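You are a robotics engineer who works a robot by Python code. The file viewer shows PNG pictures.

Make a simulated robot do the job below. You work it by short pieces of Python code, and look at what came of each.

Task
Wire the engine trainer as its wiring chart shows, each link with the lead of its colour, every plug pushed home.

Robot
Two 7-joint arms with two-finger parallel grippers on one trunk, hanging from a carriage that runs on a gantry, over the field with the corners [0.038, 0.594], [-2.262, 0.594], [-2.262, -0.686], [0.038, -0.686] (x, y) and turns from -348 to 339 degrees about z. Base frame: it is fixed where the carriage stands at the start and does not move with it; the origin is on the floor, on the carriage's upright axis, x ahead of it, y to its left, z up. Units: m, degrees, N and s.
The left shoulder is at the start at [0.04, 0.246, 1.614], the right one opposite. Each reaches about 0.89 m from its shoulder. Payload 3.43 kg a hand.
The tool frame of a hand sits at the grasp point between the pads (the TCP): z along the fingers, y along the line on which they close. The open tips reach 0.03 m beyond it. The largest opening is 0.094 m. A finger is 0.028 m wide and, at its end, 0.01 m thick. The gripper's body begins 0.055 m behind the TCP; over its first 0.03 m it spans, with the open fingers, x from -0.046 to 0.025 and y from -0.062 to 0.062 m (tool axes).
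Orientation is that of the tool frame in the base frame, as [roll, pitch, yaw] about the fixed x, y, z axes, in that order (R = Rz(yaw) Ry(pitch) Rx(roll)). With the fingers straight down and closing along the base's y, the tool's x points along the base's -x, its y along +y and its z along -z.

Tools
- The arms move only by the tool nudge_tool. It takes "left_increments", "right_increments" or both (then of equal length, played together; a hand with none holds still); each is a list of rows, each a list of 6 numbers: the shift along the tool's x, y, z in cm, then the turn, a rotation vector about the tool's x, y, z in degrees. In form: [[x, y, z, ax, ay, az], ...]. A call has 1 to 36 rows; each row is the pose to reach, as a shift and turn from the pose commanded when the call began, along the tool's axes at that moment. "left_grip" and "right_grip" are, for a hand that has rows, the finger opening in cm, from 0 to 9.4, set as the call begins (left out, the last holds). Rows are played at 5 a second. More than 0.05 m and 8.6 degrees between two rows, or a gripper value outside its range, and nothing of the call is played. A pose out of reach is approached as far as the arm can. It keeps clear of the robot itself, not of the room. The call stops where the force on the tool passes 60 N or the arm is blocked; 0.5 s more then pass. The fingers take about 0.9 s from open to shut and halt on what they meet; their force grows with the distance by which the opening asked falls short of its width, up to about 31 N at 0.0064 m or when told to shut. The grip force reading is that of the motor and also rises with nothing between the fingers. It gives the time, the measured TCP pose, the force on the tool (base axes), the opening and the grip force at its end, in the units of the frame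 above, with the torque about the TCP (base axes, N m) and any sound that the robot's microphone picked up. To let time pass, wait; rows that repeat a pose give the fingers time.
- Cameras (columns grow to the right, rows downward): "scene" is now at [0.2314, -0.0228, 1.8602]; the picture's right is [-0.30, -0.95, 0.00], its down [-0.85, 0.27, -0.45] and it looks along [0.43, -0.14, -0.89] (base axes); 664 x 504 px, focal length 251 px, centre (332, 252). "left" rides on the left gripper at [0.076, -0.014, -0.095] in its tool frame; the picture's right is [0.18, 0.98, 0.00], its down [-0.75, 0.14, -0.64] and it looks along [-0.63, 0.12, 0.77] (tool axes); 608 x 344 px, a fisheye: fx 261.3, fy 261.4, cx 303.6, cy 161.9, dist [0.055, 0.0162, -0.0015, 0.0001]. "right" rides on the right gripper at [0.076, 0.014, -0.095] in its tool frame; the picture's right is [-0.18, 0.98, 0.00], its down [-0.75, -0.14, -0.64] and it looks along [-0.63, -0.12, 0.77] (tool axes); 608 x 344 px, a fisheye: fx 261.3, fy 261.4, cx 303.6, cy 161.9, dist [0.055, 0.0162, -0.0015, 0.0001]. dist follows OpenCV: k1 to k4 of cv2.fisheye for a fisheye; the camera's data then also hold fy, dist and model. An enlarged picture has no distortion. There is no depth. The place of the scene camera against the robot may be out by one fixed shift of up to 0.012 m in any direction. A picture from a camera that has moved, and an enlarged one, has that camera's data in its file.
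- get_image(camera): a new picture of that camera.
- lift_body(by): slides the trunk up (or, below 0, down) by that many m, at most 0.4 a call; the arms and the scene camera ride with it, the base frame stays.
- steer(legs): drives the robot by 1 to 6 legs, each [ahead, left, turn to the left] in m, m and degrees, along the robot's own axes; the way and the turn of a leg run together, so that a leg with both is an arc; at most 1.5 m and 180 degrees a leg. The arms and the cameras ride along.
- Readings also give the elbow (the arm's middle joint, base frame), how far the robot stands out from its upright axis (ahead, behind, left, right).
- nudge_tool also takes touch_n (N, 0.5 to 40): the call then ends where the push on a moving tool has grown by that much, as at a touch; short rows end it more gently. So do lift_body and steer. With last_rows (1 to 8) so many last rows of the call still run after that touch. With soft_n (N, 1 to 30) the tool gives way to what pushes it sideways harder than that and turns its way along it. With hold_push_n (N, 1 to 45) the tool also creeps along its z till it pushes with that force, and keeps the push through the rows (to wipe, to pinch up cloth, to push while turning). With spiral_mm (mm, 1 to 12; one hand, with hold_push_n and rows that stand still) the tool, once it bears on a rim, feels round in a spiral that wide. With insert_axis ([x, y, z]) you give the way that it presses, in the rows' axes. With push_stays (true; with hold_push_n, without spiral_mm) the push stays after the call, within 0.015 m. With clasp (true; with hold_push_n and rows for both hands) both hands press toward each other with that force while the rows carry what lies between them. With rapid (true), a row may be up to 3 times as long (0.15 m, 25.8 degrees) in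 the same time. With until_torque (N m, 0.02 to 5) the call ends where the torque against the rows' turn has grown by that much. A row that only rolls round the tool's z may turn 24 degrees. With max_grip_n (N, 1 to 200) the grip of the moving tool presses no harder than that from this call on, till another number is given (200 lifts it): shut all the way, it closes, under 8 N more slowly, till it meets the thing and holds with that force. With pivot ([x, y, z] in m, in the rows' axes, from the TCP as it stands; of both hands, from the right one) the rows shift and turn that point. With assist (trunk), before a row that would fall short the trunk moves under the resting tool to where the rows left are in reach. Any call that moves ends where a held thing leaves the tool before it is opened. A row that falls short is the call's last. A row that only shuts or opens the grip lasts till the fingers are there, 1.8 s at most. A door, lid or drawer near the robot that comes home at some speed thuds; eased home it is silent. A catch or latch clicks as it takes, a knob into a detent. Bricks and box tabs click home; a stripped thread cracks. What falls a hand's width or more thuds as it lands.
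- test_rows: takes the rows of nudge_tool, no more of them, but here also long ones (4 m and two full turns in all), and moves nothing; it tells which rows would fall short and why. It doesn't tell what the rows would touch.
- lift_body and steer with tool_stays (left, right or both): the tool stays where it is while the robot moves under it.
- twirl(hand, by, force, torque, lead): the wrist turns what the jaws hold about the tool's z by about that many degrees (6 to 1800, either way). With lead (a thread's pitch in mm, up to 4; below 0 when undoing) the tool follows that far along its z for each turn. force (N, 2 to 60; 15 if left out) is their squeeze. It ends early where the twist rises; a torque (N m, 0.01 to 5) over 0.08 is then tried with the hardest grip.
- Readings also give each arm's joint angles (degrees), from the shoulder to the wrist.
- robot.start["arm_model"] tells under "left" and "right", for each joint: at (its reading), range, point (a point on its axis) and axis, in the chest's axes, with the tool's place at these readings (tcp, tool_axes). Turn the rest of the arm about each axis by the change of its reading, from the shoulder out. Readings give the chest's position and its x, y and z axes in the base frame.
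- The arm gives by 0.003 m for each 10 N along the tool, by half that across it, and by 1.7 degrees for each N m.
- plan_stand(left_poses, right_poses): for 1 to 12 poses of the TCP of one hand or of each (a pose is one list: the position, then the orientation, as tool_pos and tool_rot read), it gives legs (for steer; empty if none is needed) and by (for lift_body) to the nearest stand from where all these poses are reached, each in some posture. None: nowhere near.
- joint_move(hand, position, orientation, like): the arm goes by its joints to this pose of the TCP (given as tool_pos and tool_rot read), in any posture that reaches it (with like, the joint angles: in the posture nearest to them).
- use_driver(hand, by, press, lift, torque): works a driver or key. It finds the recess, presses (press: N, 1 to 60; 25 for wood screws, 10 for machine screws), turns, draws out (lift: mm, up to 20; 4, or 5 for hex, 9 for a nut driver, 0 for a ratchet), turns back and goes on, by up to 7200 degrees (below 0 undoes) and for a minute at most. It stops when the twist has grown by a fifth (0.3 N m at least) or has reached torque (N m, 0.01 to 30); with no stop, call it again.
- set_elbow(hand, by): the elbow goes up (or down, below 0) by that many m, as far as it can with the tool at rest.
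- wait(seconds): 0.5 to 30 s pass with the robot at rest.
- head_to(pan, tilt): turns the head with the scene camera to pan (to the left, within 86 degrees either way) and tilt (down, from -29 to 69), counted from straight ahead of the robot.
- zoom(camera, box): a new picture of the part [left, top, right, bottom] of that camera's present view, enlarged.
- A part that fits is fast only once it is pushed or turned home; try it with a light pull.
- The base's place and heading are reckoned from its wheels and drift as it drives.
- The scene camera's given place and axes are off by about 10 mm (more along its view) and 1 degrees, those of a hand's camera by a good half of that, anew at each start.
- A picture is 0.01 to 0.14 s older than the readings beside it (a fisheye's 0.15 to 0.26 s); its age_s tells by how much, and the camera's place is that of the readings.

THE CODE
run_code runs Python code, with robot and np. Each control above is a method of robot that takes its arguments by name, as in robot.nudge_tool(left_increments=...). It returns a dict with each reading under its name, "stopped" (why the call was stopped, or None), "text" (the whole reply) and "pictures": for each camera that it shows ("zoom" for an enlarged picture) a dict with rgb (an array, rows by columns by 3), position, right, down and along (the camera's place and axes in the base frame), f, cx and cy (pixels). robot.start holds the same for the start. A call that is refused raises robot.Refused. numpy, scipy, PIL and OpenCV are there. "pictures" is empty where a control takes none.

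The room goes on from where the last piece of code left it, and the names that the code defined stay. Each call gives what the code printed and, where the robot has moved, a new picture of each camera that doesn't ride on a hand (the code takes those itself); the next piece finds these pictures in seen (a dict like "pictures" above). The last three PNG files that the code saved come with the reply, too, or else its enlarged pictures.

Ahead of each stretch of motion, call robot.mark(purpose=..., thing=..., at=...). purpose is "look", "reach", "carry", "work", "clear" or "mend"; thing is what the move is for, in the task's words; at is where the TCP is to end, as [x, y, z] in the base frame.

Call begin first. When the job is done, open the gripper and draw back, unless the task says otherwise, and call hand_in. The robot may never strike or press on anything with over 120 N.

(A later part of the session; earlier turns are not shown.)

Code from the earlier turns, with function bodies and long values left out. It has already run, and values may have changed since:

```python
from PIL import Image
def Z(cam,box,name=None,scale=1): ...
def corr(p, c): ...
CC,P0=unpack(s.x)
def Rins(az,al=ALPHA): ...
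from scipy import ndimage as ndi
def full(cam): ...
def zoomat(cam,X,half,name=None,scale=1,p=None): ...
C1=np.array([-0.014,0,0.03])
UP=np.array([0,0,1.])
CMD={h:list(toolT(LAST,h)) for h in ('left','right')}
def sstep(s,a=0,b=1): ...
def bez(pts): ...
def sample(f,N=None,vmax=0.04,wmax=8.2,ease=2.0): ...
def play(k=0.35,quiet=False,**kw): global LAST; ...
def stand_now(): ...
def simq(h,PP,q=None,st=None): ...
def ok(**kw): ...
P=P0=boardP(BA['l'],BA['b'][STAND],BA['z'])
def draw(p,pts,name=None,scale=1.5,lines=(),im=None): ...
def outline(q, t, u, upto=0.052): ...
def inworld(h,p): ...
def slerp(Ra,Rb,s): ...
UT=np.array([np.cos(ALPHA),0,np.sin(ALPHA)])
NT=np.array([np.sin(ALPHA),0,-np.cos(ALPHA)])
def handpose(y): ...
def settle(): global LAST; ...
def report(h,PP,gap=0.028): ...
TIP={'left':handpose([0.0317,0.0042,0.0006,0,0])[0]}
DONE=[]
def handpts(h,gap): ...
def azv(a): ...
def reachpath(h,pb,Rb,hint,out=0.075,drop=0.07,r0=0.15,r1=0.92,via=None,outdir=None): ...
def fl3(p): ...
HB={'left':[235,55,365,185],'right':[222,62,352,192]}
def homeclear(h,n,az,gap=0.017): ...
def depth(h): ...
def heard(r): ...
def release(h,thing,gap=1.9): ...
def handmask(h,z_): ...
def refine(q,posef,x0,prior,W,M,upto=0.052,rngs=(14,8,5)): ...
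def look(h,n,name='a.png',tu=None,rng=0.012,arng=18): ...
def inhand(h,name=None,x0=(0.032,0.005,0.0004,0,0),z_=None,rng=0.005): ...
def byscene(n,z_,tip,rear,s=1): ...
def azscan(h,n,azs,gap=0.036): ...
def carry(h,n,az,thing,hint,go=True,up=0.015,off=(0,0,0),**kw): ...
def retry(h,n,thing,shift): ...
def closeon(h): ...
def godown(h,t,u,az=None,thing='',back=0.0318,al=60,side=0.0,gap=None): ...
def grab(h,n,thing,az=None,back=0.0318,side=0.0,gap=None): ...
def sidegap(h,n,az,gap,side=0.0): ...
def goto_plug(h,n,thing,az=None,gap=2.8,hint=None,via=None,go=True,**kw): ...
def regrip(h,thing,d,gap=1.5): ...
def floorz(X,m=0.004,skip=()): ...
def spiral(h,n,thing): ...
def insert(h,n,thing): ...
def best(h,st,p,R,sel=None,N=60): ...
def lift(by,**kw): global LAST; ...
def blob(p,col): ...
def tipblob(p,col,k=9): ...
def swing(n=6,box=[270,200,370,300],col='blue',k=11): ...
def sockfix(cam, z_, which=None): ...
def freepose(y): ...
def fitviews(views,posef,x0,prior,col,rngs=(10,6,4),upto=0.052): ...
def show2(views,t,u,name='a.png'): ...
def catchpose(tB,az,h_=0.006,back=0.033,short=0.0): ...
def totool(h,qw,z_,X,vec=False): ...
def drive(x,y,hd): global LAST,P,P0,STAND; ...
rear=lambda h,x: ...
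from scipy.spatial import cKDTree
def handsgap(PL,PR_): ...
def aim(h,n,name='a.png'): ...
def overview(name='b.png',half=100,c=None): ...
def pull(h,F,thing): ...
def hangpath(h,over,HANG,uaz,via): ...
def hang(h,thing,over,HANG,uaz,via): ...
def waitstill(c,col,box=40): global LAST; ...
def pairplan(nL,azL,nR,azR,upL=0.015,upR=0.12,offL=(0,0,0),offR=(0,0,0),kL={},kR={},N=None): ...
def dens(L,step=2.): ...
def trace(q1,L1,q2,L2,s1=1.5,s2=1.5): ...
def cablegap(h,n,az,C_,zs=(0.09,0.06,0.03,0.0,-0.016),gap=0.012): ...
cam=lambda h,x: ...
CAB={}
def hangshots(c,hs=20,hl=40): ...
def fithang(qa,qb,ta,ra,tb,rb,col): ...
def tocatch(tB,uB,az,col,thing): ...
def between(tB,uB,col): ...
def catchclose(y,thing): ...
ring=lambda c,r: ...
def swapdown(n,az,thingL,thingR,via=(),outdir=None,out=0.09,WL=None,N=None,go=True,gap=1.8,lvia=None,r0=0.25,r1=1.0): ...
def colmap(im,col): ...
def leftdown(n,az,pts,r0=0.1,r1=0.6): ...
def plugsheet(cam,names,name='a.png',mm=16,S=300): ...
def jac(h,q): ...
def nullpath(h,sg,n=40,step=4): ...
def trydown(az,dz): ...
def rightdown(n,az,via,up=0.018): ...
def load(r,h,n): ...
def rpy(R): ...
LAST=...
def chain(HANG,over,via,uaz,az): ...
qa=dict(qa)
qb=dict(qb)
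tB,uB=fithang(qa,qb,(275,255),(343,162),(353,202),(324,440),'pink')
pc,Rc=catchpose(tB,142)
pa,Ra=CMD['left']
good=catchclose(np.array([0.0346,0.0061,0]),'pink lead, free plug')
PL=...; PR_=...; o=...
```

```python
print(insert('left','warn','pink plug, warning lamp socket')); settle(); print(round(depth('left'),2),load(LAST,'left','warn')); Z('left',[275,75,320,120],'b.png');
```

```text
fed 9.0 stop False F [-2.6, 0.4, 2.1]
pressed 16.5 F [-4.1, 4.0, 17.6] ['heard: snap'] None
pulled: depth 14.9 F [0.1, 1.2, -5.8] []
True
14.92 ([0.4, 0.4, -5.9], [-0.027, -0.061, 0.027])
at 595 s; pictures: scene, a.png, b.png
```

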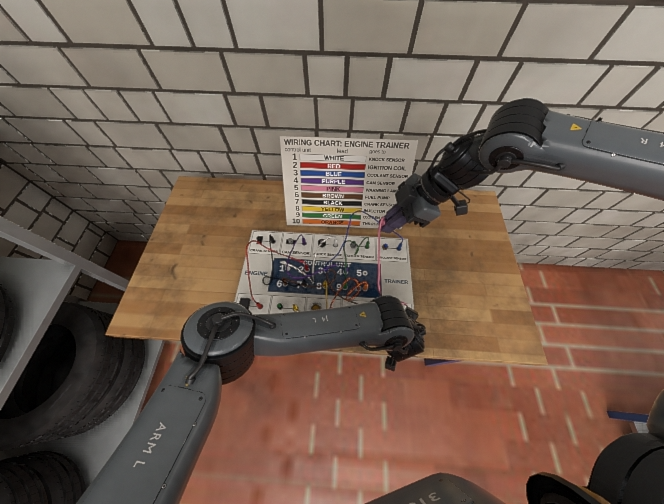

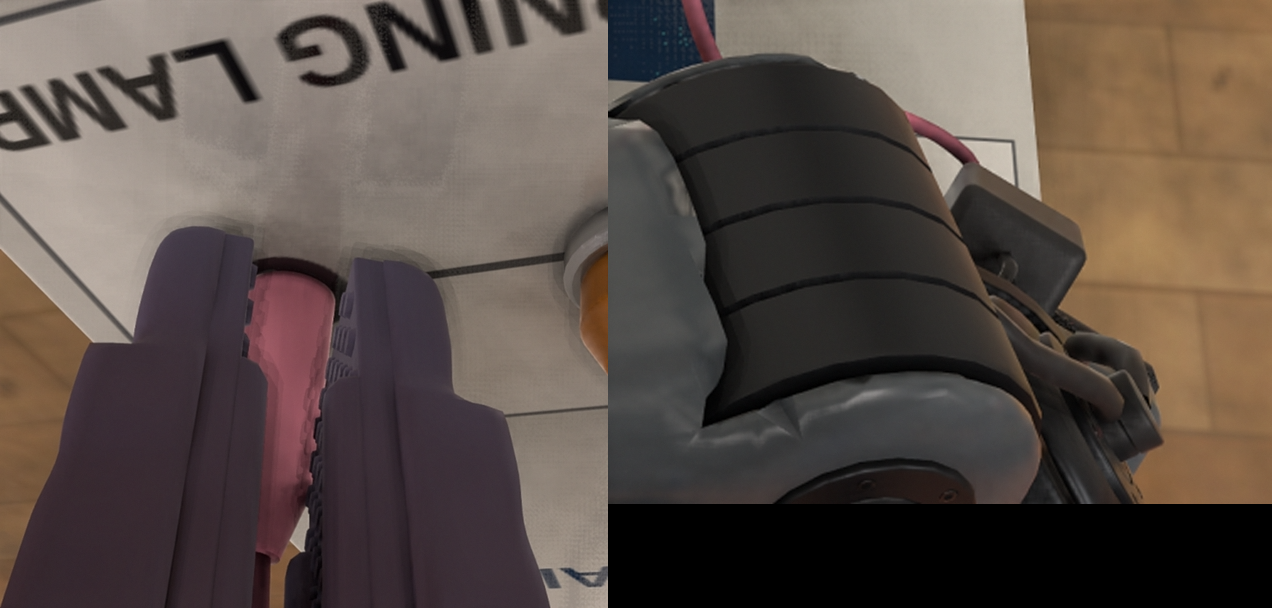

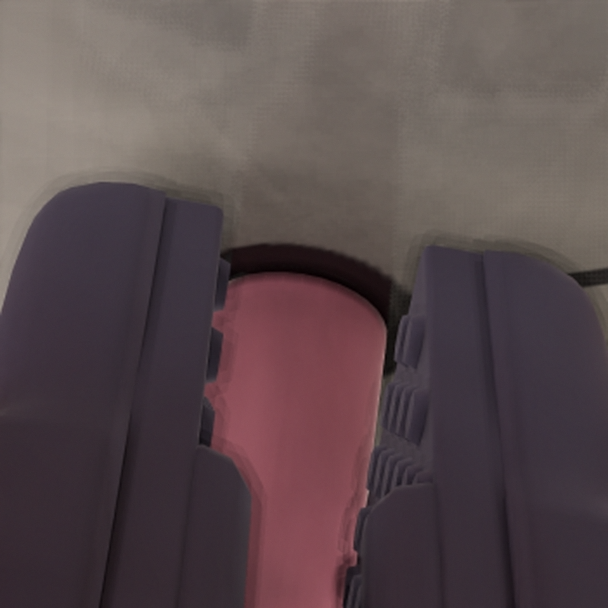

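```python
h='left'; p0,R0=CMD[h]
robot.mark(purpose='clear',thing='pink plug, warning lamp socket',at=fl3(p0))
r=play(left=[(p0-UP*0.003,R0)]*2,quiet=True,k=1.0); print(r['left_wrist_force'])
RESTL=(np.array([0.345,-0.42,1.17]),Rins(155))
fL_,ph=reachpath('left',*RESTL,0,out=0.10,drop=0.0,r0=0.2,r1=1.0,outdir=(-0.4,0.15,0.9),via=[(0.34,-0.70,1.15)]); PL=sample(fL_)
pa,Ra=CMD['right']; Rb=Rins(278); pb=P['c5']+UP*0.10+np.array([0.004,-0.012,0])-Rb@TIP['right']; N=len(PL)
PR_=[(pa+(pb-pa)*sstep(s,0.25,1),slerp(Ra,Rb,s)) for s in np.linspace(1/N,1,N)]
o=report('left',PL,0.018)&report('right',PR_,0.012); print(handsgap(PL,PR_))
pR=full('right'); Image.fromarray(pR['rgb']).resize((1216,688),Image.LANCZOS).save('a.png'); zoomat('scene',P['c5']+[-0.03,-0.04,0.12],55,'b.png',1.4);
```

```text
[-1.1, 2.6, 1.5]
15 (np.float64(0.0386), np.float64(0.52)) clear [-16, 42, 77, 112, 142, 174, 195, 219, 232, 243, 251, 257, 260, 262, 262]
[[ 81.  -7. -93. 115. -81. -37. 158.   0.]
 [ 90.  27. -85. 140. -80. -24. 153.   0.]
 [ 79.  51. -70. 142. -80. -16. 130.   0.]] maxerr 2.3
in reach True
15 (np.float64(0.0148), np.float64(0.0)) clear [229, 229, 229, 229, 225, 217, 207, 194, 179, 165, 150, 138, 128, 121, 119]
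[[ 111.   62. -118.  109.  -51.   20.   65.    0.]
 [ 103.   61. -121.  108.  -43.   15.   62.    0.]
 [  99.   60. -123.  107.  -40.   13.   60.    0.]] maxerr 0.0
in reach True
[159, 160, 160, 155, 150, 148, 158, 177, 187, 206, 232, 263, 295, 318, 326]
at 595 s; pictures: scene, a.png, b.png
```

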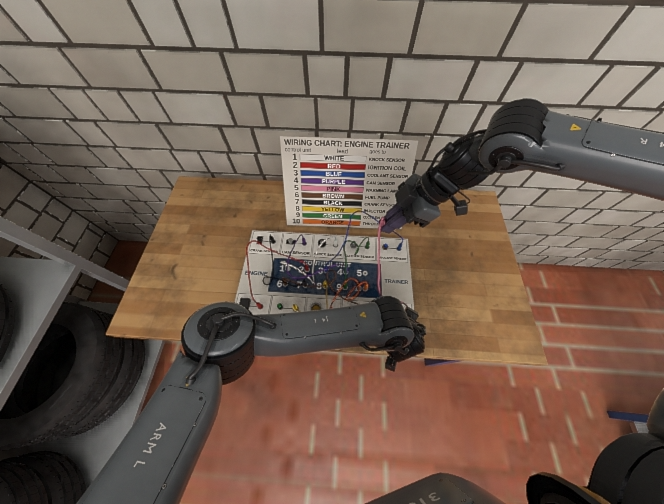

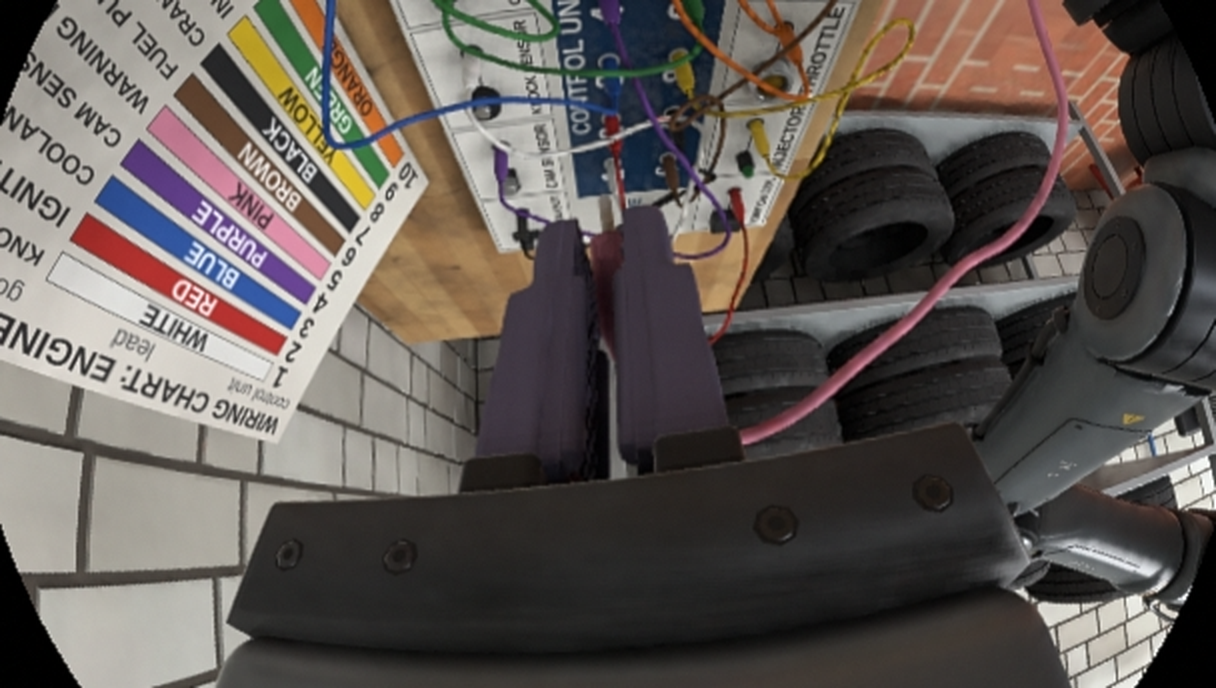

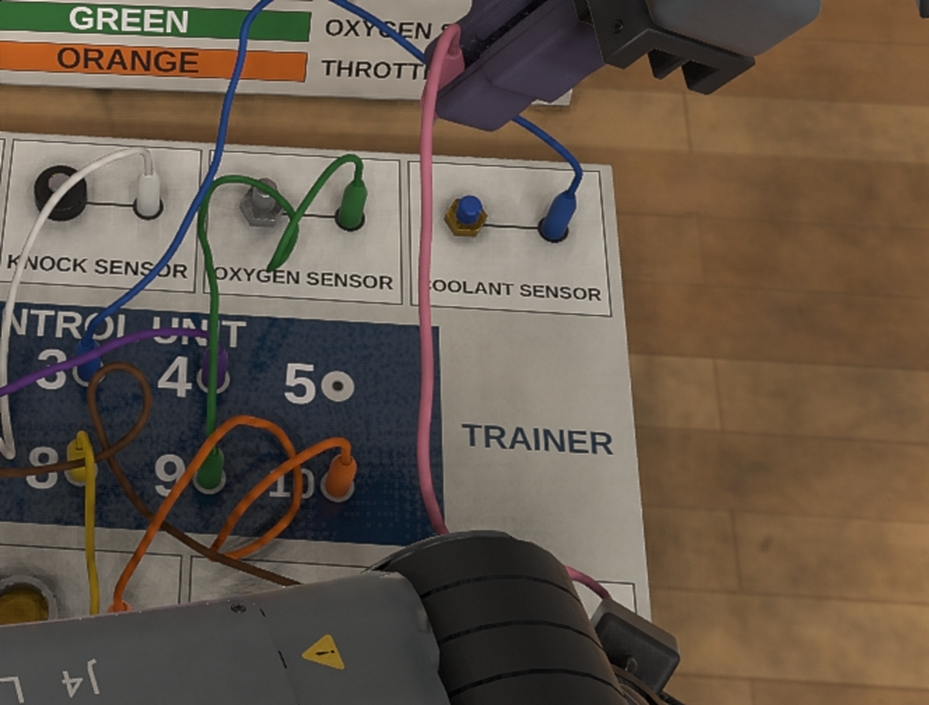

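```python
fL_,ph=reachpath('left',*RESTL,0,out=0.11,drop=0.0,r0=0.2,r1=1.0,outdir=(-0.55,0.1,0.83),via=[(0.33,-0.68,1.14)]); PL=sample(fL_)
D_=rightdown('c5',278,[(0.004,-0.004,0.09)],up=0.015); print(len(PL),len(D_))
lead=8; PR_=[tuple(CMD['right'])]*lead+D_; PL=PL+[PL[-1]]*(len(PR_)-len(PL))
o=report('left',PL,0.018)&report('right',PR_,0.012); print(handsgap(PL,PR_))
if o:
    release('left','pink plug, warning lamp socket',1.7)
    robot.mark(purpose='carry',thing='pink lead to socket 5',at=fl3(PR_[-1][0]))
    r=play(left=PL,right=PR_); settle(); print(aim('right','c5')); overview('b.png',70,c=(0.5,-0.7,0.92))
```

```text
15 12
20 (np.float64(0.0389), np.float64(0.51)) clear [-17, 39, 73, 107, 144, 176, 197, 240, 253, 265, 273, 280, 285, 261, 262, 262, 262, 262, 262, 262]
[[ 85.  -3. -94. 123. -82. -35. 164.   0.]
 [ 79.  49. -71. 142. -80. -17. 132.   0.]
 [ 79.  51. -70. 142. -80. -16. 130.   0.]] maxerr 2.5
in reach True
20 (np.float64(0.0219), np.float64(0.02)) clear [229, 229, 229, 229, 229, 229, 229, 229, 225, 214, 196, 175, 153, 131, 110, 88, 66, 48, 37, 34]
[[ 112.   62. -118.  109.  -52.   21.   65.    0.]
 [ 101.   60. -122.  107.  -41.   14.   62.    0.]
 [  89.   54. -125.   99.  -30.   10.   58.    0.]] maxerr 0.0
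in reach True
[161, 166, 170, 168, 166, 166, 175, 191, 208, 226, 242, 264, 292, 313, 321, 323, 326, 331, 334, 335]
released 0.0172 [-0.7, -0.1, 0.8] []
t 600.7 stop None left pos [0.3431, -0.4172, 1.171] F [1.1, -0.1, -0.2] gap 0.0172 0.1 q [100, 54, -95, 142, -65, -14, 130] chest z 1.3797
  > left joints allow a turn about the tool's z of: [300.0, -40.0]
  > right joints allow a turn about the tool's z of: [120.0, -240.0]
  off mm [-1.9  2.8  1. ] deg 0.1
t 600.7 stop None right pos [0.5644, -0.7114, 0.9554] F [0.7, 0.5, 0.3] gap 0.0099 31.1 q [89, 54, -125, 99, -29, 10, 58] chest z 1.3797
  > left joints allow a turn about the tool's z of: [300.0, -40.0]
  > right joints allow a turn about the tool's z of: [120.0, -240.0]
  off mm [ 0.4  1.2 -0.6] deg 0.2
in hand [32.4  4.5 -0.4] score 1.48
seen ['c5'] pose fix [0.4 0.  0. ] [ 0. -0. -0.] 0.04 tip-socket [ 0.5  0.3 14.9]
True
at 601 s; pictures: scene, a.png, b.png
```

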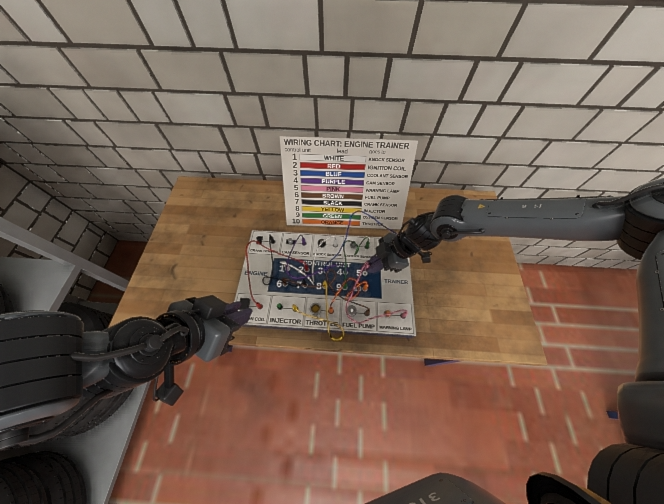

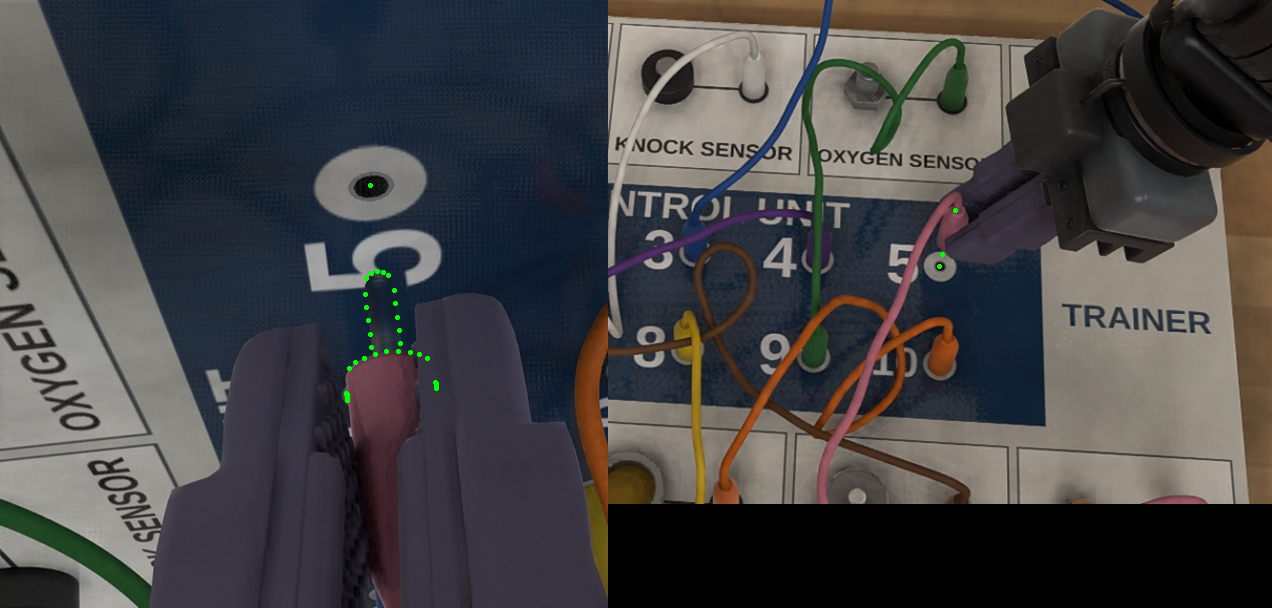

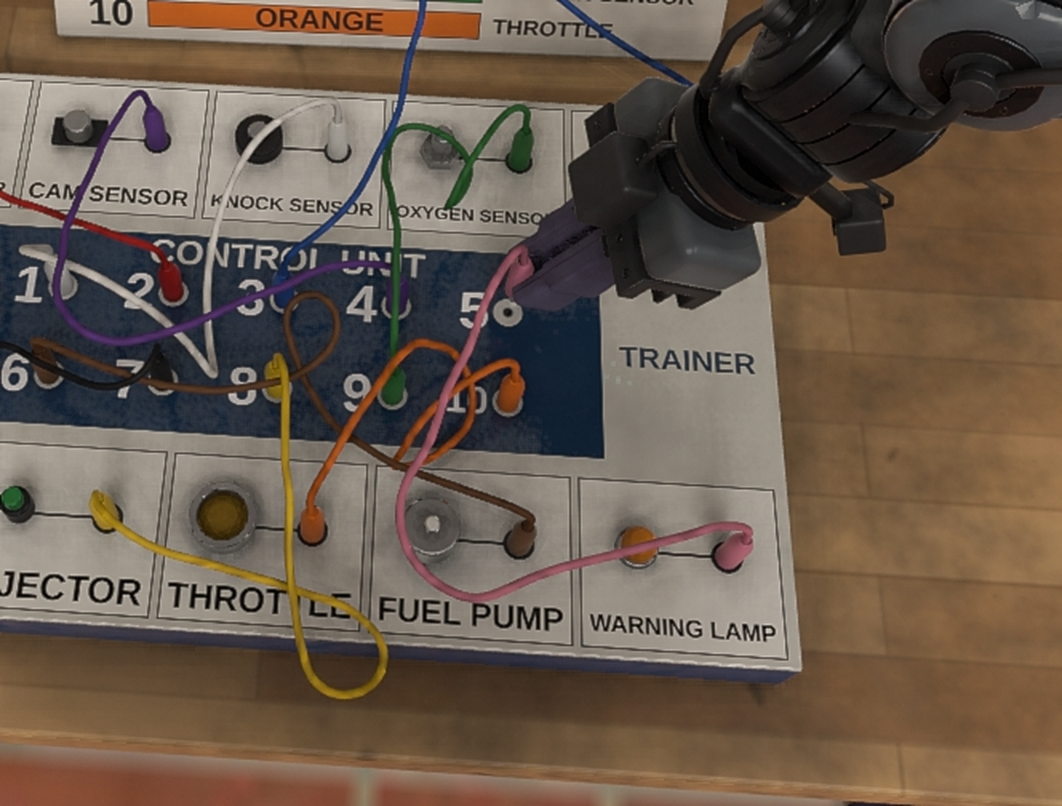

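```python
print(insert('right','c5','pink plug, socket 5')); settle(); print(round(depth('right'),2),load(LAST,'right','c5'))
pL=full('left'); c=np.array([0.44,-0.65,0.96])
zL=zoomat('left',c,110,'b.png',1.5,p=pL); zS=zoomat('scene',c+[0.02,-0.02,-0.02],58,'c.png',1.5)
qL,qS=inworld('left',zL),corr(zS,CC['scene']); qS['position']=qS['position']-np.array([0.0016,-0.0014,0])
```

```text
fed 8.0 stop False F [0.9, 2.2, 2.4]
pressed 17.3 F [-2.3, -0.9, 17.7] ['heard: snap'] None
pulled: depth 17.0 F [1.1, 3.4, -3.1] []
True
17.0 ([2.2, 3.2, -2.7], [-0.005, 0.01, -0.01])
at 606 s; pictures: scene, a.png, b.png, c.png
```

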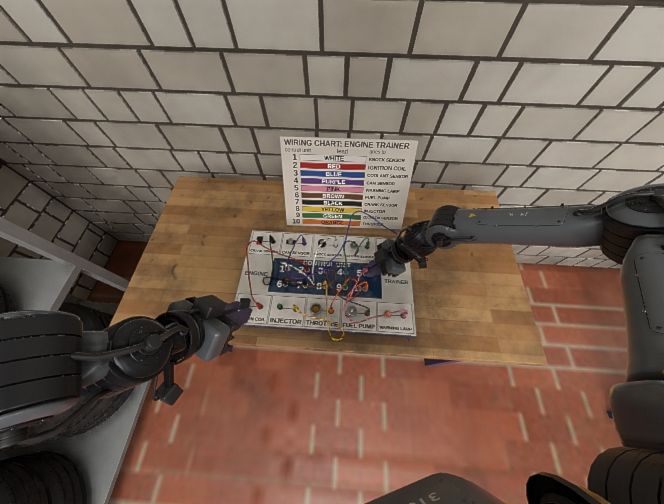

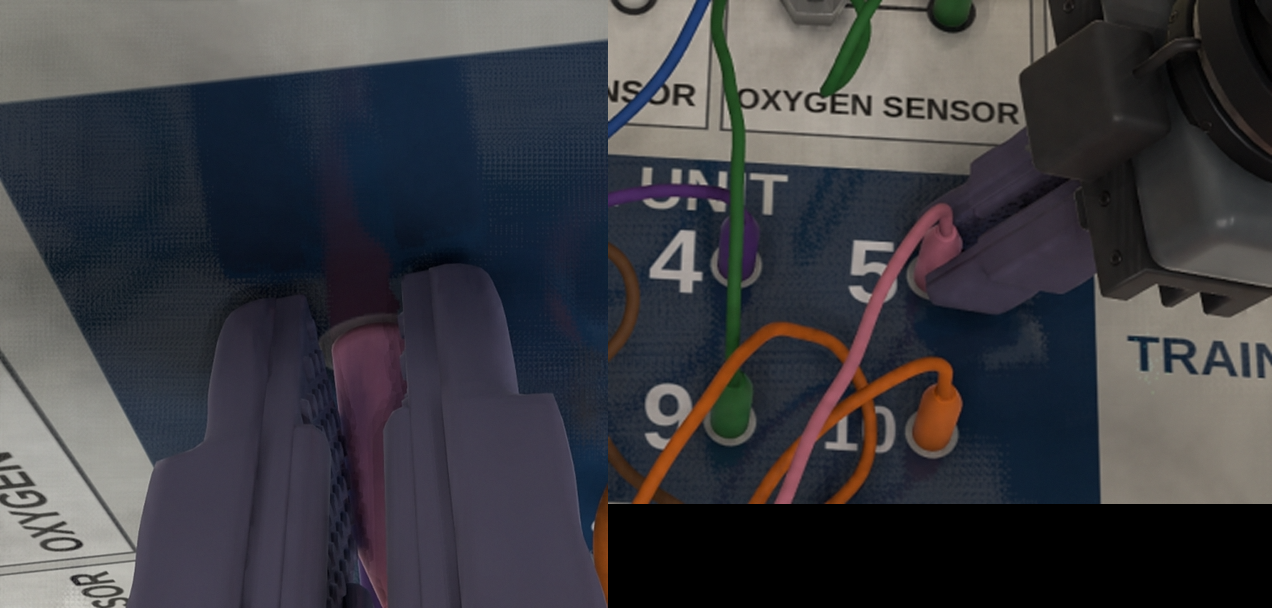

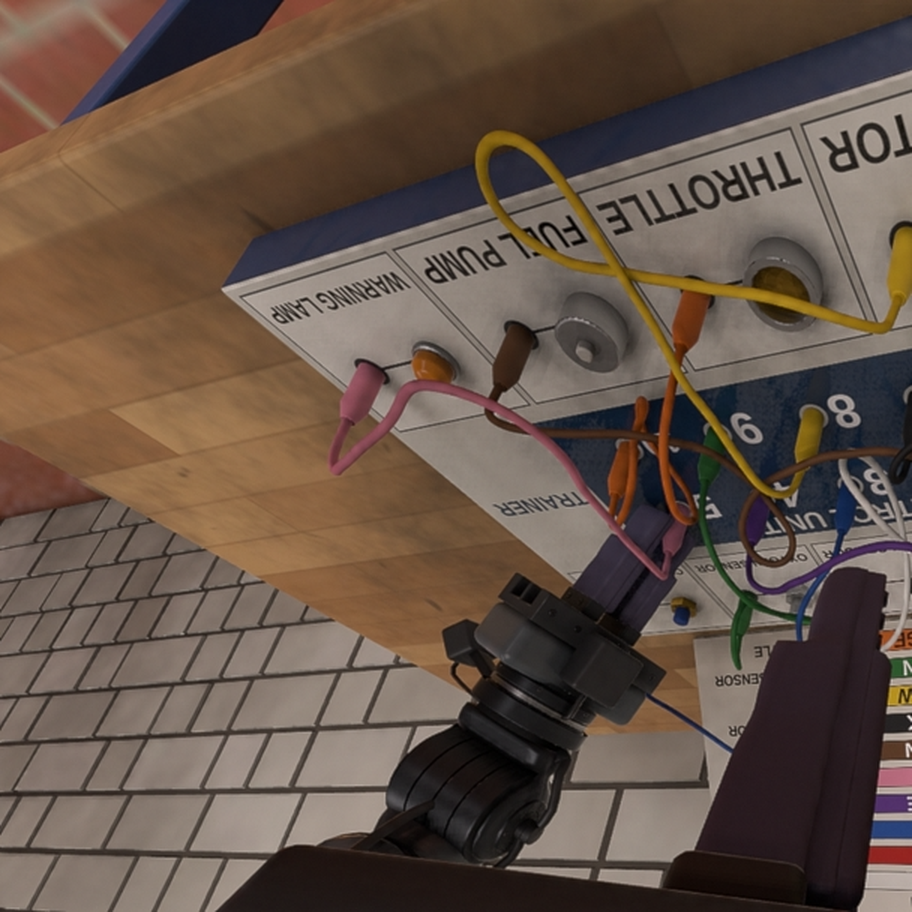

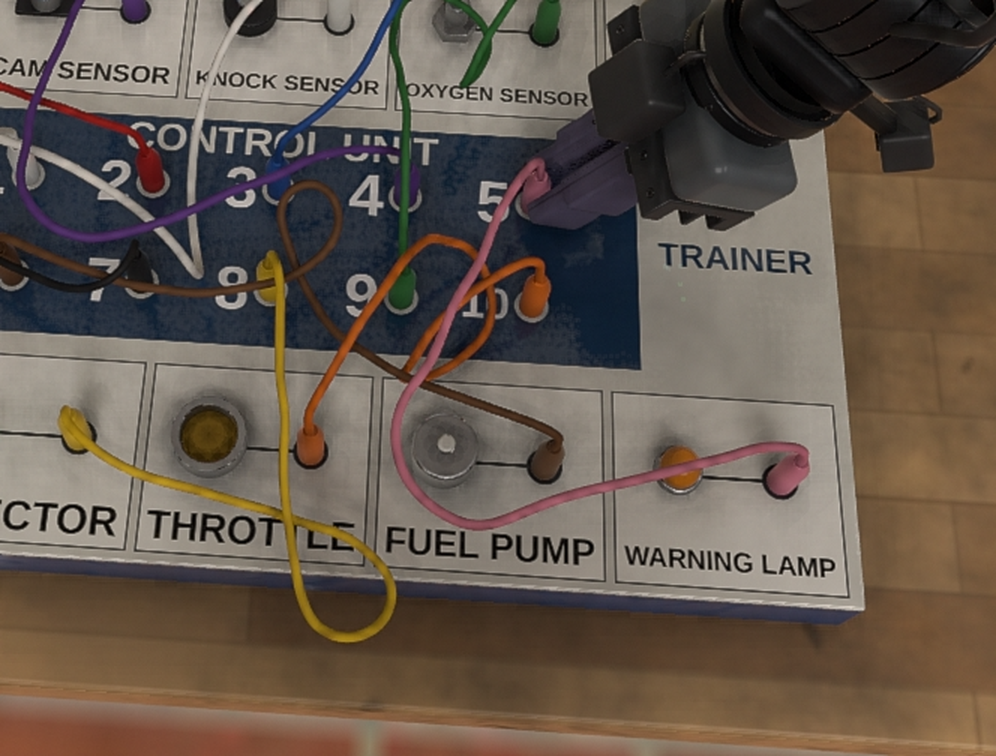

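```python
CAB['yellow']=trace(qL,[(803,460),(797,487),(782,494),(760,485),(725,440),(680,375),(620,270),(570,195),(535,153),(505,138),(487,144),(483,170),(497,207),(535,245),(585,267),(640,278),(720,290),(800,308),(860,325),(882,327),(893,310),(897,295)],
  qS,[(270,262),(273,255),(279,270),(280,350),(284,420),(285,490),(292,550),(303,600),(322,627),(348,637),(375,630),(391,603),(385,572),(360,545),(320,527),(280,515),(210,495),(140,475),(100,452),(72,415),(66,410)])
CAB['pink']=trace(qL,[(347,425),(337,450),(336,472),(360,448),(390,418),(405,393),(420,385),(470,396),(520,423),(555,455),(590,503),(630,545),(658,572),(667,574),(668,555)],
  qS,[(801,462),(803,452),(785,447),(740,453),(680,469),(620,484),(560,500),(505,520),(475,526),(435,510),(405,475),(396,430),(408,390),(435,350),(462,295),(490,245),(510,195),(535,162),(543,168)])
CAB['orange']=trace(qL,[(681,350),(670,385),(664,430),(666,475),(677,510),(688,520),(692,505)],qS,[(310,428),(316,405),(340,360),(375,300),(410,255),(435,238),(465,247)])
for k in('yellow','pink','orange'): v=CAB[k]; print(k,((v-P['thr'])[::max(1,len(v)//24)]*1e3).round().astype(int).tolist())
def fingers(h,gap):
    H=handpts(h,gap); return H[H[:,2]>-0.052],H[H[:,2]<=-0.052]
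for h,azs in (('left',(150,165,180,195,210)),('right',(235,250,265,280,300,320))):
    for az in azs:
        pb,Rb=catchpose(P['thr']-UP*0.016,az,back=0.035); Fg,Bd=fingers(h,0.018); out={}
        for k in('yellow','pink','brown2'):
            T=cKDTree(CAB[k]); out[k]=(min(int(1e3*T.query(Fg[Fg[:,2]>0.01]@Rb.T+pb+UP*z+azv(az)*z*0.35)[0].min()) for z in np.arange(0,0.12,0.01)),int(1e3*T.query(Fg@Rb.T+pb)[0].min()),int(1e3*T.query(Bd@Rb.T+pb)[0].min()))
        print(h,az,out,best(h,stand_now(),pb,Rb))
```

```text
yellow [[75, 23, 38], [65, 19, 63], [44, 16, 69], [27, 15, 69], [10, 13, 67], [-6, 11, 65], [-19, 9, 61], [-32, 8, 57], [-43, 6, 52], [-53, 4, 49], [-63, 1, 44], [-73, -3, 41], [-81, -10, 36], [-83, -26, 31], [-76, -34, 34], [-65, -37, 36], [-55, -32, 38], [-47, -21, 41], [-42, -5, 46], [-40, 11, 51], [-37, 27, 55], [-35, 43, 60], [-33, 59, 66], [-29, 74, 70], [-22, 86, 69], [-11, 96, 63], [-1, 103, 44]]
pink [[-1, -211, 40], [-3, -200, 68], [-9, -181, 84], [-5, -180, 64], [-6, -168, 50], [-13, -152, 60], [-21, -135, 72], [-29, -119, 84], [-36, -103, 96], [-44, -89, 107], [-48, -78, 105], [-50, -67, 102], [-47, -54, 105], [-39, -45, 105], [-30, -38, 106], [-19, -36, 107], [-5, -38, 106], [9, -43, 103], [24, -51, 98], [40, -58, 92], [56, -65, 86], [74, -72, 80], [92, -79, 74], [112, -87, 64], [127, -99, 47]]
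orange [[0, 0, 39], [-1, 0, 46], [-1, 0, 53], [0, -1, 59], [2, -2, 63], [4, -3, 68], [6, -4, 72], [10, -7, 75], [14, -9, 78], [18, -11, 80], [22, -13, 83], [26, -15, 84], [31, -18, 83], [35, -20, 83], [40, -22, 83], [45, -24, 83], [50, -27, 80], [56, -31, 77], [62, -33, 73], [68, -37, 69], [73, -41, 64], [78, -45, 59], [84, -50, 54], [87, -54, 50], [92, -60, 35]]
left 150 {'yellow': (2, 1, 7), 'pink': (32, 39, 15), 'brown2': (45, 49, 68)} ([55, 22, -93, 105, -44, -44, 95], 38)
left 165 {'yellow': (4, 3, 15), 'pink': (25, 30, 6), 'brown2': (40, 44, 63)} ([28, 18, -66, 105, -45, -67, 81], 38)
left 180 {'yellow': (1, 1, 24), 'pink': (17, 22, 4), 'brown2': (36, 38, 49)} ([25, 15, -68, 105, -31, -78, 81], 37)
left 195 {'yellow': (2, 3, 30), 'pink': (10, 18, 4), 'brown2': (31, 32, 38)} ([27, 11, -70, 101, -39, -86, 104], 28)
left 210 {'yellow': (3, 1, 32), 'pink': (1, 18, 3), 'brown2': (27, 26, 27)} ([29, 8, -80, 98, 3, -94, 85], 20)
right 235 {'yellow': (5, 4, 36), 'pink': (3, 16, 0), 'brown2': (21, 16, 9)} ([3, 30, -35, 118, -48, -62, 61], 25)
right 250 {'yellow': (10, 11, 39), 'pink': (1, 14, 0), 'brown2': (15, 9, 8)} ([21, 41, -53, 116, -51, -45, 68], 27)
right 265 {'yellow': (15, 16, 46), 'pink': (3, 16, 4), 'brown2': (6, 3, 10)} ([33, 45, -63, 113, -51, -32, 62], 30)
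right 280 {'yellow': (20, 20, 44), 'pink': (4, 17, 2), 'brown2': (4, 2, 9)} ([61, 47, -97, 110, -41, -14, 60], 34)
right 300 {'yellow': (14, 20, 32), 'pink': (3, 17, 3), 'brown2': (2, 2, 8)} ([71, 42, -106, 102, -42, 1, 46], 40)
right 320 {'yellow': (6, 10, 24), 'pink': (5, 14, 2), 'brown2': (4, 3, 15)} ([75, 35, -109, 94, -49, 13, 29], 34)
at 606 s; pictures: none, as the robot has not moved
```

```python
h='right'; AZ=252; dv=azv(AZ)
pH,RH=catchpose(P['thr']-UP*0.016,AZ,h_=0.0055,back=0.035)
pa,Ra=CMD[h]; pa=pa-UP*0.002
at_=lambda z: pH+UP*z+dv*0.66*z
B1=bez([pa,pa+np.array([0.005,-0.035,0.09]),pa+np.array([0,-0.04,0.20]),at_(0.21),at_(0.125)])
def f(s):
    if s<0.8: u=s/0.8; return B1(u),slerp(Ra,RH,sstep(u,0.25,0.9))
    return at_(0.125+(0.022-0.125)*(s-0.8)/0.2),RH
PP=sample(f,vmax=0.025,ease=3); print(report(h,PP,0.018),handsgap([CMD['left']]*len(PP),PP))
def dense_hand(h,gap):
    Fg,Bd=fingers(h,gap); o=gap/2
    T=np.array([(x,s*y,0.03) for x in np.linspace(-0.014,0.014,7) for s in(-1,1) for y in (o,o+0.005,o+0.01)]); return T,Fg,Bd
T_,Fg,Bd=dense_hand(h,0.018); PD_=[f(s) for s in np.linspace(0.55,1,28)]+[(at_(z),RH) for z in (0.011,0)]
for k in('yellow','pink','orange','brown2'):
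    T=cKDTree(CAB[k]); print(k,'tips',[int(1e3*T.query(T_@R.T+p)[0].min()) for p,R in PD_[::2]],'body',[int(1e3*T.query(Bd@R.T+p)[0].min()) for p,R in PD_[::4]])
dn=[n for n in DONE if n!='thr']; DONE_=DONE; DONE=dn; TIP0_=TIP[h]; TIP[h]=handpose([0.035,0.0055,0,0,0])[0]; print(homeclear(h,'thr',AZ,0.018)); DONE=DONE_; TIP[h]=TIP0_
print([(np.round(x[0]+x[1]@[0,0,0.03],3).tolist(),np.round(cam('right',x),2).tolist()) for x in PP[::2]])
```

```text
22 (np.float64(0.0242), np.float64(4.47)) clear [-19, -16, 3, 57, 81, 103, 125, 144, 160, 172, 178, 148, 141, 120, 118, 90, 79, 56, 35, 18, 17, 22]
[[ 103.   69. -122.  119.  -43.    7.   67.    0.]
 [  22.   53.  -33.  142.  -82.  -33.   98.    2.]
 [  14.   39.  -41.  120.  -62.  -46.   68.    0.]] maxerr 13.6
in reach False
test: right hand would fall short: row 14 (row 14: joint 4, 5 at its end (1 is at the shoulder); short by 0.013 m and 1.0 degrees; another posture of the arm reaches the last pose; with assist the robot looks for a place from which the rows are in reach)
False [347, 346, 343, 339, 335, 330, 324, 317, 307, 297, 281, 264, 250, 241, 231, 222, 214, 210, 208, 207, 206, 206]
yellow tips [177, 174, 170, 163, 154, 143, 131, 116, 98, 78, 59, 41, 26, 19, 27] body [253, 245, 231, 211, 178, 137, 96, 52]
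pink tips [97, 90, 83, 74, 65, 55, 43, 29, 12, 4, 5, 19, 37, 57, 80] body [162, 160, 148, 128, 96, 54, 14, 2]
orange tips [144, 144, 142, 138, 132, 124, 113, 100, 83, 64, 46, 32, 24, 16, 12] body [227, 224, 213, 194, 161, 120, 80, 36]
brown2 tips [124, 123, 121, 117, 110, 101, 90, 77, 60, 42, 24, 13, 14, 20, 34] body [207, 204, 193, 173, 140, 100, 60, 19]
(np.float64(12.1), 'fuel')
[([0.561, -0.696, 0.9], [0.56, -0.83, 0.97]), ([0.562, -0.706, 0.93], [0.57, -0.84, 1.0]), ([0.557, -0.718, 0.977], [0.56, -0.85, 1.05]), ([0.539, -0.724, 1.021], [0.54, -0.85, 1.09]), ([0.508, -0.725, 1.056], [0.49, -0.85, 1.13]), ([0.466, -0.72, 1.075], [0.43, -0.84, 1.14]), ([0.423, -0.705, 1.069], [0.37, -0.82, 1.14]), ([0.405, -0.68, 1.035], [0.35, -0.8, 1.1]), ([0.412, -0.655, 0.994], [0.36, -0.77, 1.06]), ([0.42, -0.629, 0.954], [0.37, -0.75, 1.02]), ([0.426, -0.612, 0.927], [0.37, -0.73, 1.0])]
at 606 s; pictures: scene
```

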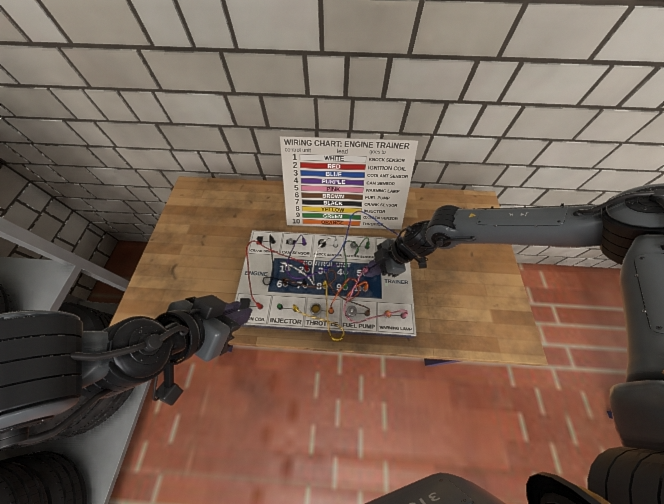

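```python
TP={k:cKDTree(CAB[k]) for k in('yellow','pink','orange','brown2')}
def mk(AZ,dd,ll,az1,top=0.165):
    dv=azv(AZ); lv=azv(AZ+90); pH,RH=catchpose(P['thr']-UP*0.016,AZ,h_=0.0055,back=0.035)
    G=np.array([0,0,0.03]); gH=pH+RH@G; R1=Rins(az1); pa,Ra=CMD[h]; ga=pa+Ra@G-UP*0.002
    g1=gH+UP*0.115+dv*dd+lv*ll; g2=gH+UP*0.022+dv*0.0145
    B1=bez([ga,ga+np.array([0.005,-0.035,0.08]),ga+np.array([0,-0.03,top]),g1+UP*0.06+dv*0.015+lv*0.02,g1]); B2=bez([g1,g1-UP*0.035-dv*0.009-lv*0.012,g2+UP*0.03+dv*0.02,g2])
    def f(s):
        if s<0.7: u=s/0.7; R=slerp(Ra,R1,sstep(u,0.3,1)); return B1(u)-R@G,R
        u=(s-0.7)/0.3; R=slerp(R1,RH,sstep(u,0,0.6)); return B2(u)-R@G,R
    return f,(pH,RH)
res_=[]
for AZ in (252,258):
  for az1 in (258,266):
    for dd in (0.060,0.068,0.076,0.084):
      for ll in (0,0.008,0.016,0.024):
        f,_=mk(AZ,dd,ll,az1); PD_=[f(s) for s in np.linspace(0.45,1,45)]
        c={k:min(T.query(T_@R.T+p)[0].min() for p,R in PD_) for k,T in TP.items()}; res_.append((round(min(c.values())*1e3,1),AZ,az1,dd,ll,{k:int(v*1e3) for k,v in c.items()}))
res_.sort(key=lambda x:-x[0])
for x in res_[:6]:
    f,_=mk(*[x[i] for i in(1,3,4,2)]); PP=sample(f,vmax=0.025,ease=3); print(x,len(PP),ok(right=PP),simq(h,PP)[:,7].max().round(1))
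```

```text
(np.float64(9.9), 252, 258, 0.076, 0.016, {'yellow': 19, 'pink': 10, 'orange': 12, 'brown2': 9}) 19 True 0.0
(np.float64(9.9), 252, 266, 0.076, 0.016, {'yellow': 19, 'pink': 10, 'orange': 12, 'brown2': 9}) 19 True 0.0
(np.float64(7.7), 252, 266, 0.068, 0.016, {'yellow': 19, 'pink': 7, 'orange': 12, 'brown2': 10}) 19 True 0.0
(np.float64(7.2), 252, 258, 0.068, 0.016, {'yellow': 19, 'pink': 7, 'orange': 12, 'brown2': 10}) 19 True 0.0
(np.float64(7.0), 258, 258, 0.068, 0.008, {'yellow': 21, 'pink': 7, 'orange': 12, 'brown2': 7}) 19 True 0.0
(np.float64(6.9), 252, 258, 0.076, 0.024, {'yellow': 19, 'pink': 11, 'orange': 12, 'brown2': 6}) 19 True 0.0
at 606 s; pictures: scene
```

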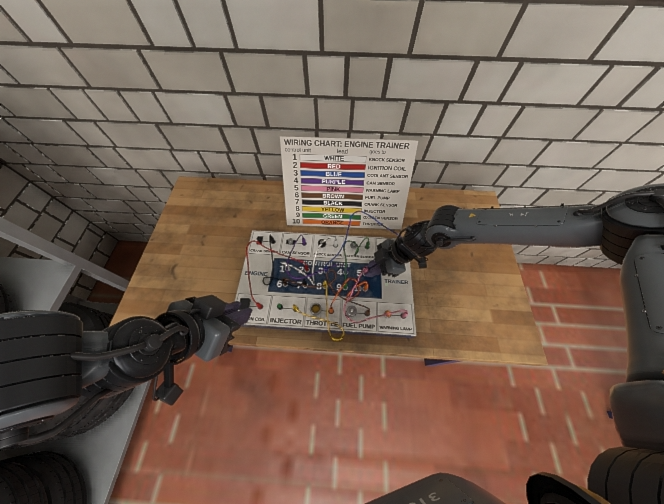

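```python
h='right'; p0,R0=CMD[h]; F=np.array(LAST['right_mean force']); sh=F*0.00035; sh[2]=0.0007
robot.mark(purpose='work',thing='pink plug, socket 5, light pull',at=fl3(p0))
r=play(right=[(p0+sh,R0)]*4,quiet=True,k=0.0); print(round(depth(h),2),load(r,h,'c5'),heard(r))
if r['right_mean force'][2]<-2.5 and depth(h)>16:
    r=play(right=[(CMD[h][0]-UP*0.002,R0)]*2,quiet=True,k=1.0); print(r['right_wrist_force'])
    f,(pH,RH)=mk(252,0.076,0.016,266); PP=sample(f,vmax=0.022,ease=4)
    if ok(right=PP):
        release(h,'pink plug, socket 5',1.85)
        robot.mark(purpose='reach',thing='orange plug, throttle socket',at=fl3(pH))
        r=play(right=PP,k=0.6); settle(); print(heard(r))
        b=Z(h,[215,30,375,190]); qw=inworld(h,b); tP=P['thr']-UP*0.016
        I=draw(qw,outline(qw,tP,-UP)[0],scale=1); z2=zoomat('left',P['thr']+UP*0.04,70)
        im=Image.new('RGB',(1216,608)); im.paste(I,(0,0)); im.paste(Image.fromarray(z2['rgb']),(608,0)); im.save('a.png')
```

```text
16.2 ([1.6, 1.3, -4.8], [-0.069, -0.001, -0.024]) []
[1.1, -0.3, -0.9]
released 0.0187 [-0.2, -0.1, 0.7] []
t 613.4 stop None right pos [0.4226, -0.6246, 0.9503] F [0.6, -0.6, 0.6] gap 0.0187 0.0 q [81, 44, -123, 122, -25, -33, 95] chest z 1.3793
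  > right joints allow a turn about the tool's z of: [80.0, -270.0]
  off mm [0.6 0.  0.9] deg 0.33
[]
at 614 s; pictures: scene, a.png
```

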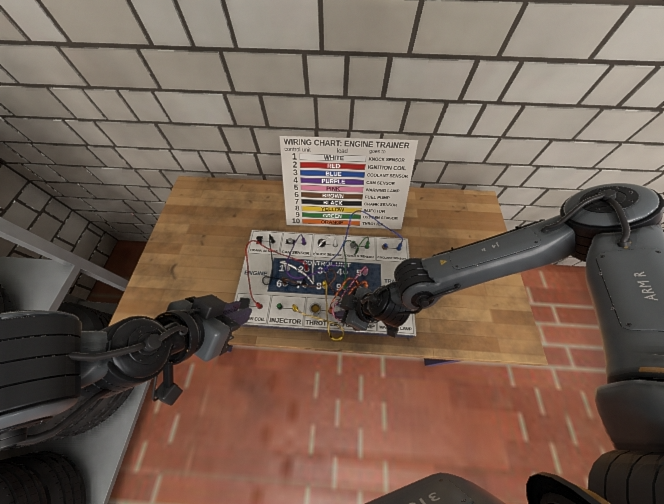

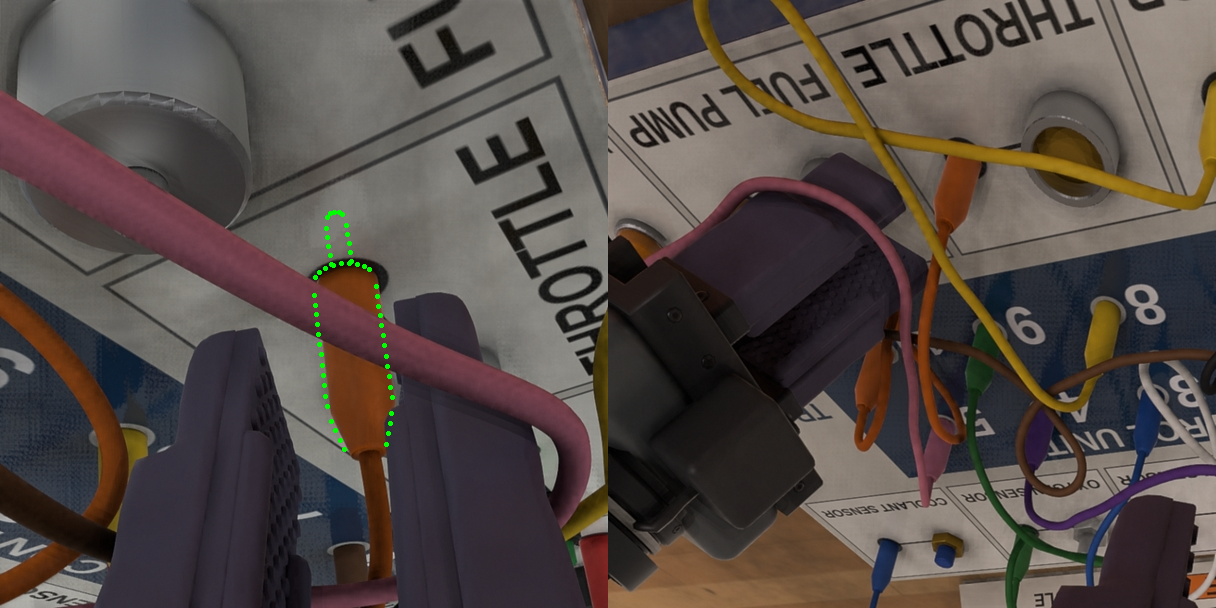

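```python
pink=colmap(b['rgb'],'pink')>0.25; M=handmask(h,b)|ndi.binary_dilation(pink&(b['rgb'][...,2]>0.8*b['rgb'][...,1]),iterations=5)
x,e=fitviews([(qw,M)],freepose,np.r_[tP,0,0],np.array([0.0015,0.0015,0.0006,0.01,0.01]),'orange',rngs=(8,5,4)); t3,u3=freepose(x); print(((t3-tP)*1e3).round(1),u3.round(3),round(e,2))
pG=pH+(t3-tP); p0,R0=CMD[h]
robot.mark(purpose='reach',thing='orange plug, throttle socket',at=fl3(pG))
r=play(right=[(p0+(pG-p0)*s,RH) for s in (0.2,0.55,0.88,1)],k=0.6); settle()
b=Z(h,HB[h]); qw=inworld(h,b); pink=colmap(b['rgb'],'pink')>0.25; M=handmask(h,b)|ndi.binary_dilation(pink&(b['rgb'][...,2]>0.8*b['rgb'][...,1]),iterations=5)
x,e=fitviews([(qw,M)],freepose,np.r_[t3,0,0],np.array([0.0012,0.0012,0.0008,0.01,0.01]),'orange',rngs=(10,6,4)); t4,u4=freepose(x)
Xt=totool(h,qw,b,t4); y=np.array([(Xt-C1)@UT,(Xt-C1)@NT,Xt[1]]); print('between pads',(y*1e3).round(1),round(e,2)); show2([(qw,None)],t4,u4)
```

```text
[-0.1  1.   0.2] [-0.    -0.001 -1.   ] 0.05
t 615.0 stop None right pos [0.4276, -0.6117, 0.9273] F [1.0, -3.7, -0.5] gap 0.0185 0.1 q [78, 41, -122, 118, -23, -33, 93] chest z 1.3793
  > right joints allow a turn about the tool's z of: [90.0, -280.0]
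  off mm [ 1.3 -1.9 -0.3] deg 0.28
between pads [34.5  4.2  1.8] 0.18
at 616 s; pictures: scene, a.png
```

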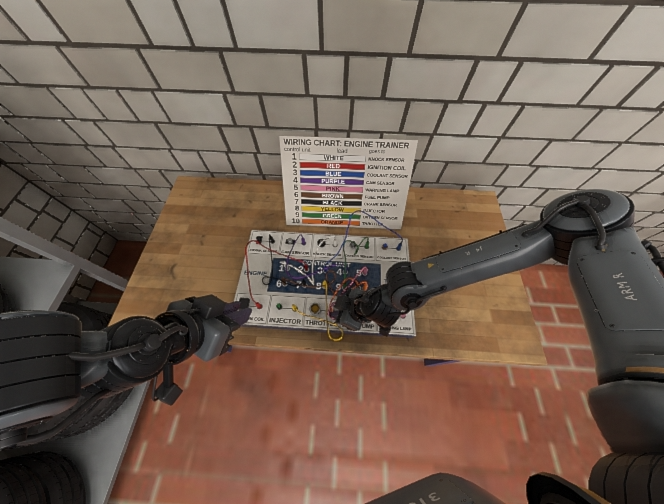

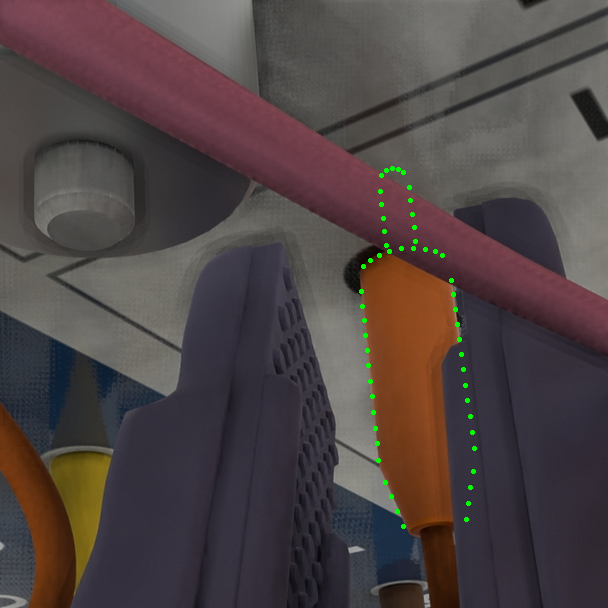

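```python
print(LAST['right_mean force'],LAST['right_torque'])
z2=zoomat('left',P['thr']+[0.02,-0.08,0.05],85); z3=zoomat('scene',P['thr']+[0.04,-0.08,0.04],55)
im=Image.new('RGB',(1272,608)); im.paste(Image.fromarray(z2['rgb']),(0,0)); im.paste(Image.fromarray(z3['rgb']),(608,0)); im.resize((1781,851),Image.LANCZOS).save('a.png')
pR=full('right'); Image.fromarray(pR['rgb']).resize((1216,688),Image.LANCZOS).save('b.png')
```

```text
[1.04, -4.91, 0.77] [-0.03, -0.01, 0.12]
at 616 s; pictures: a.png, b.png
```

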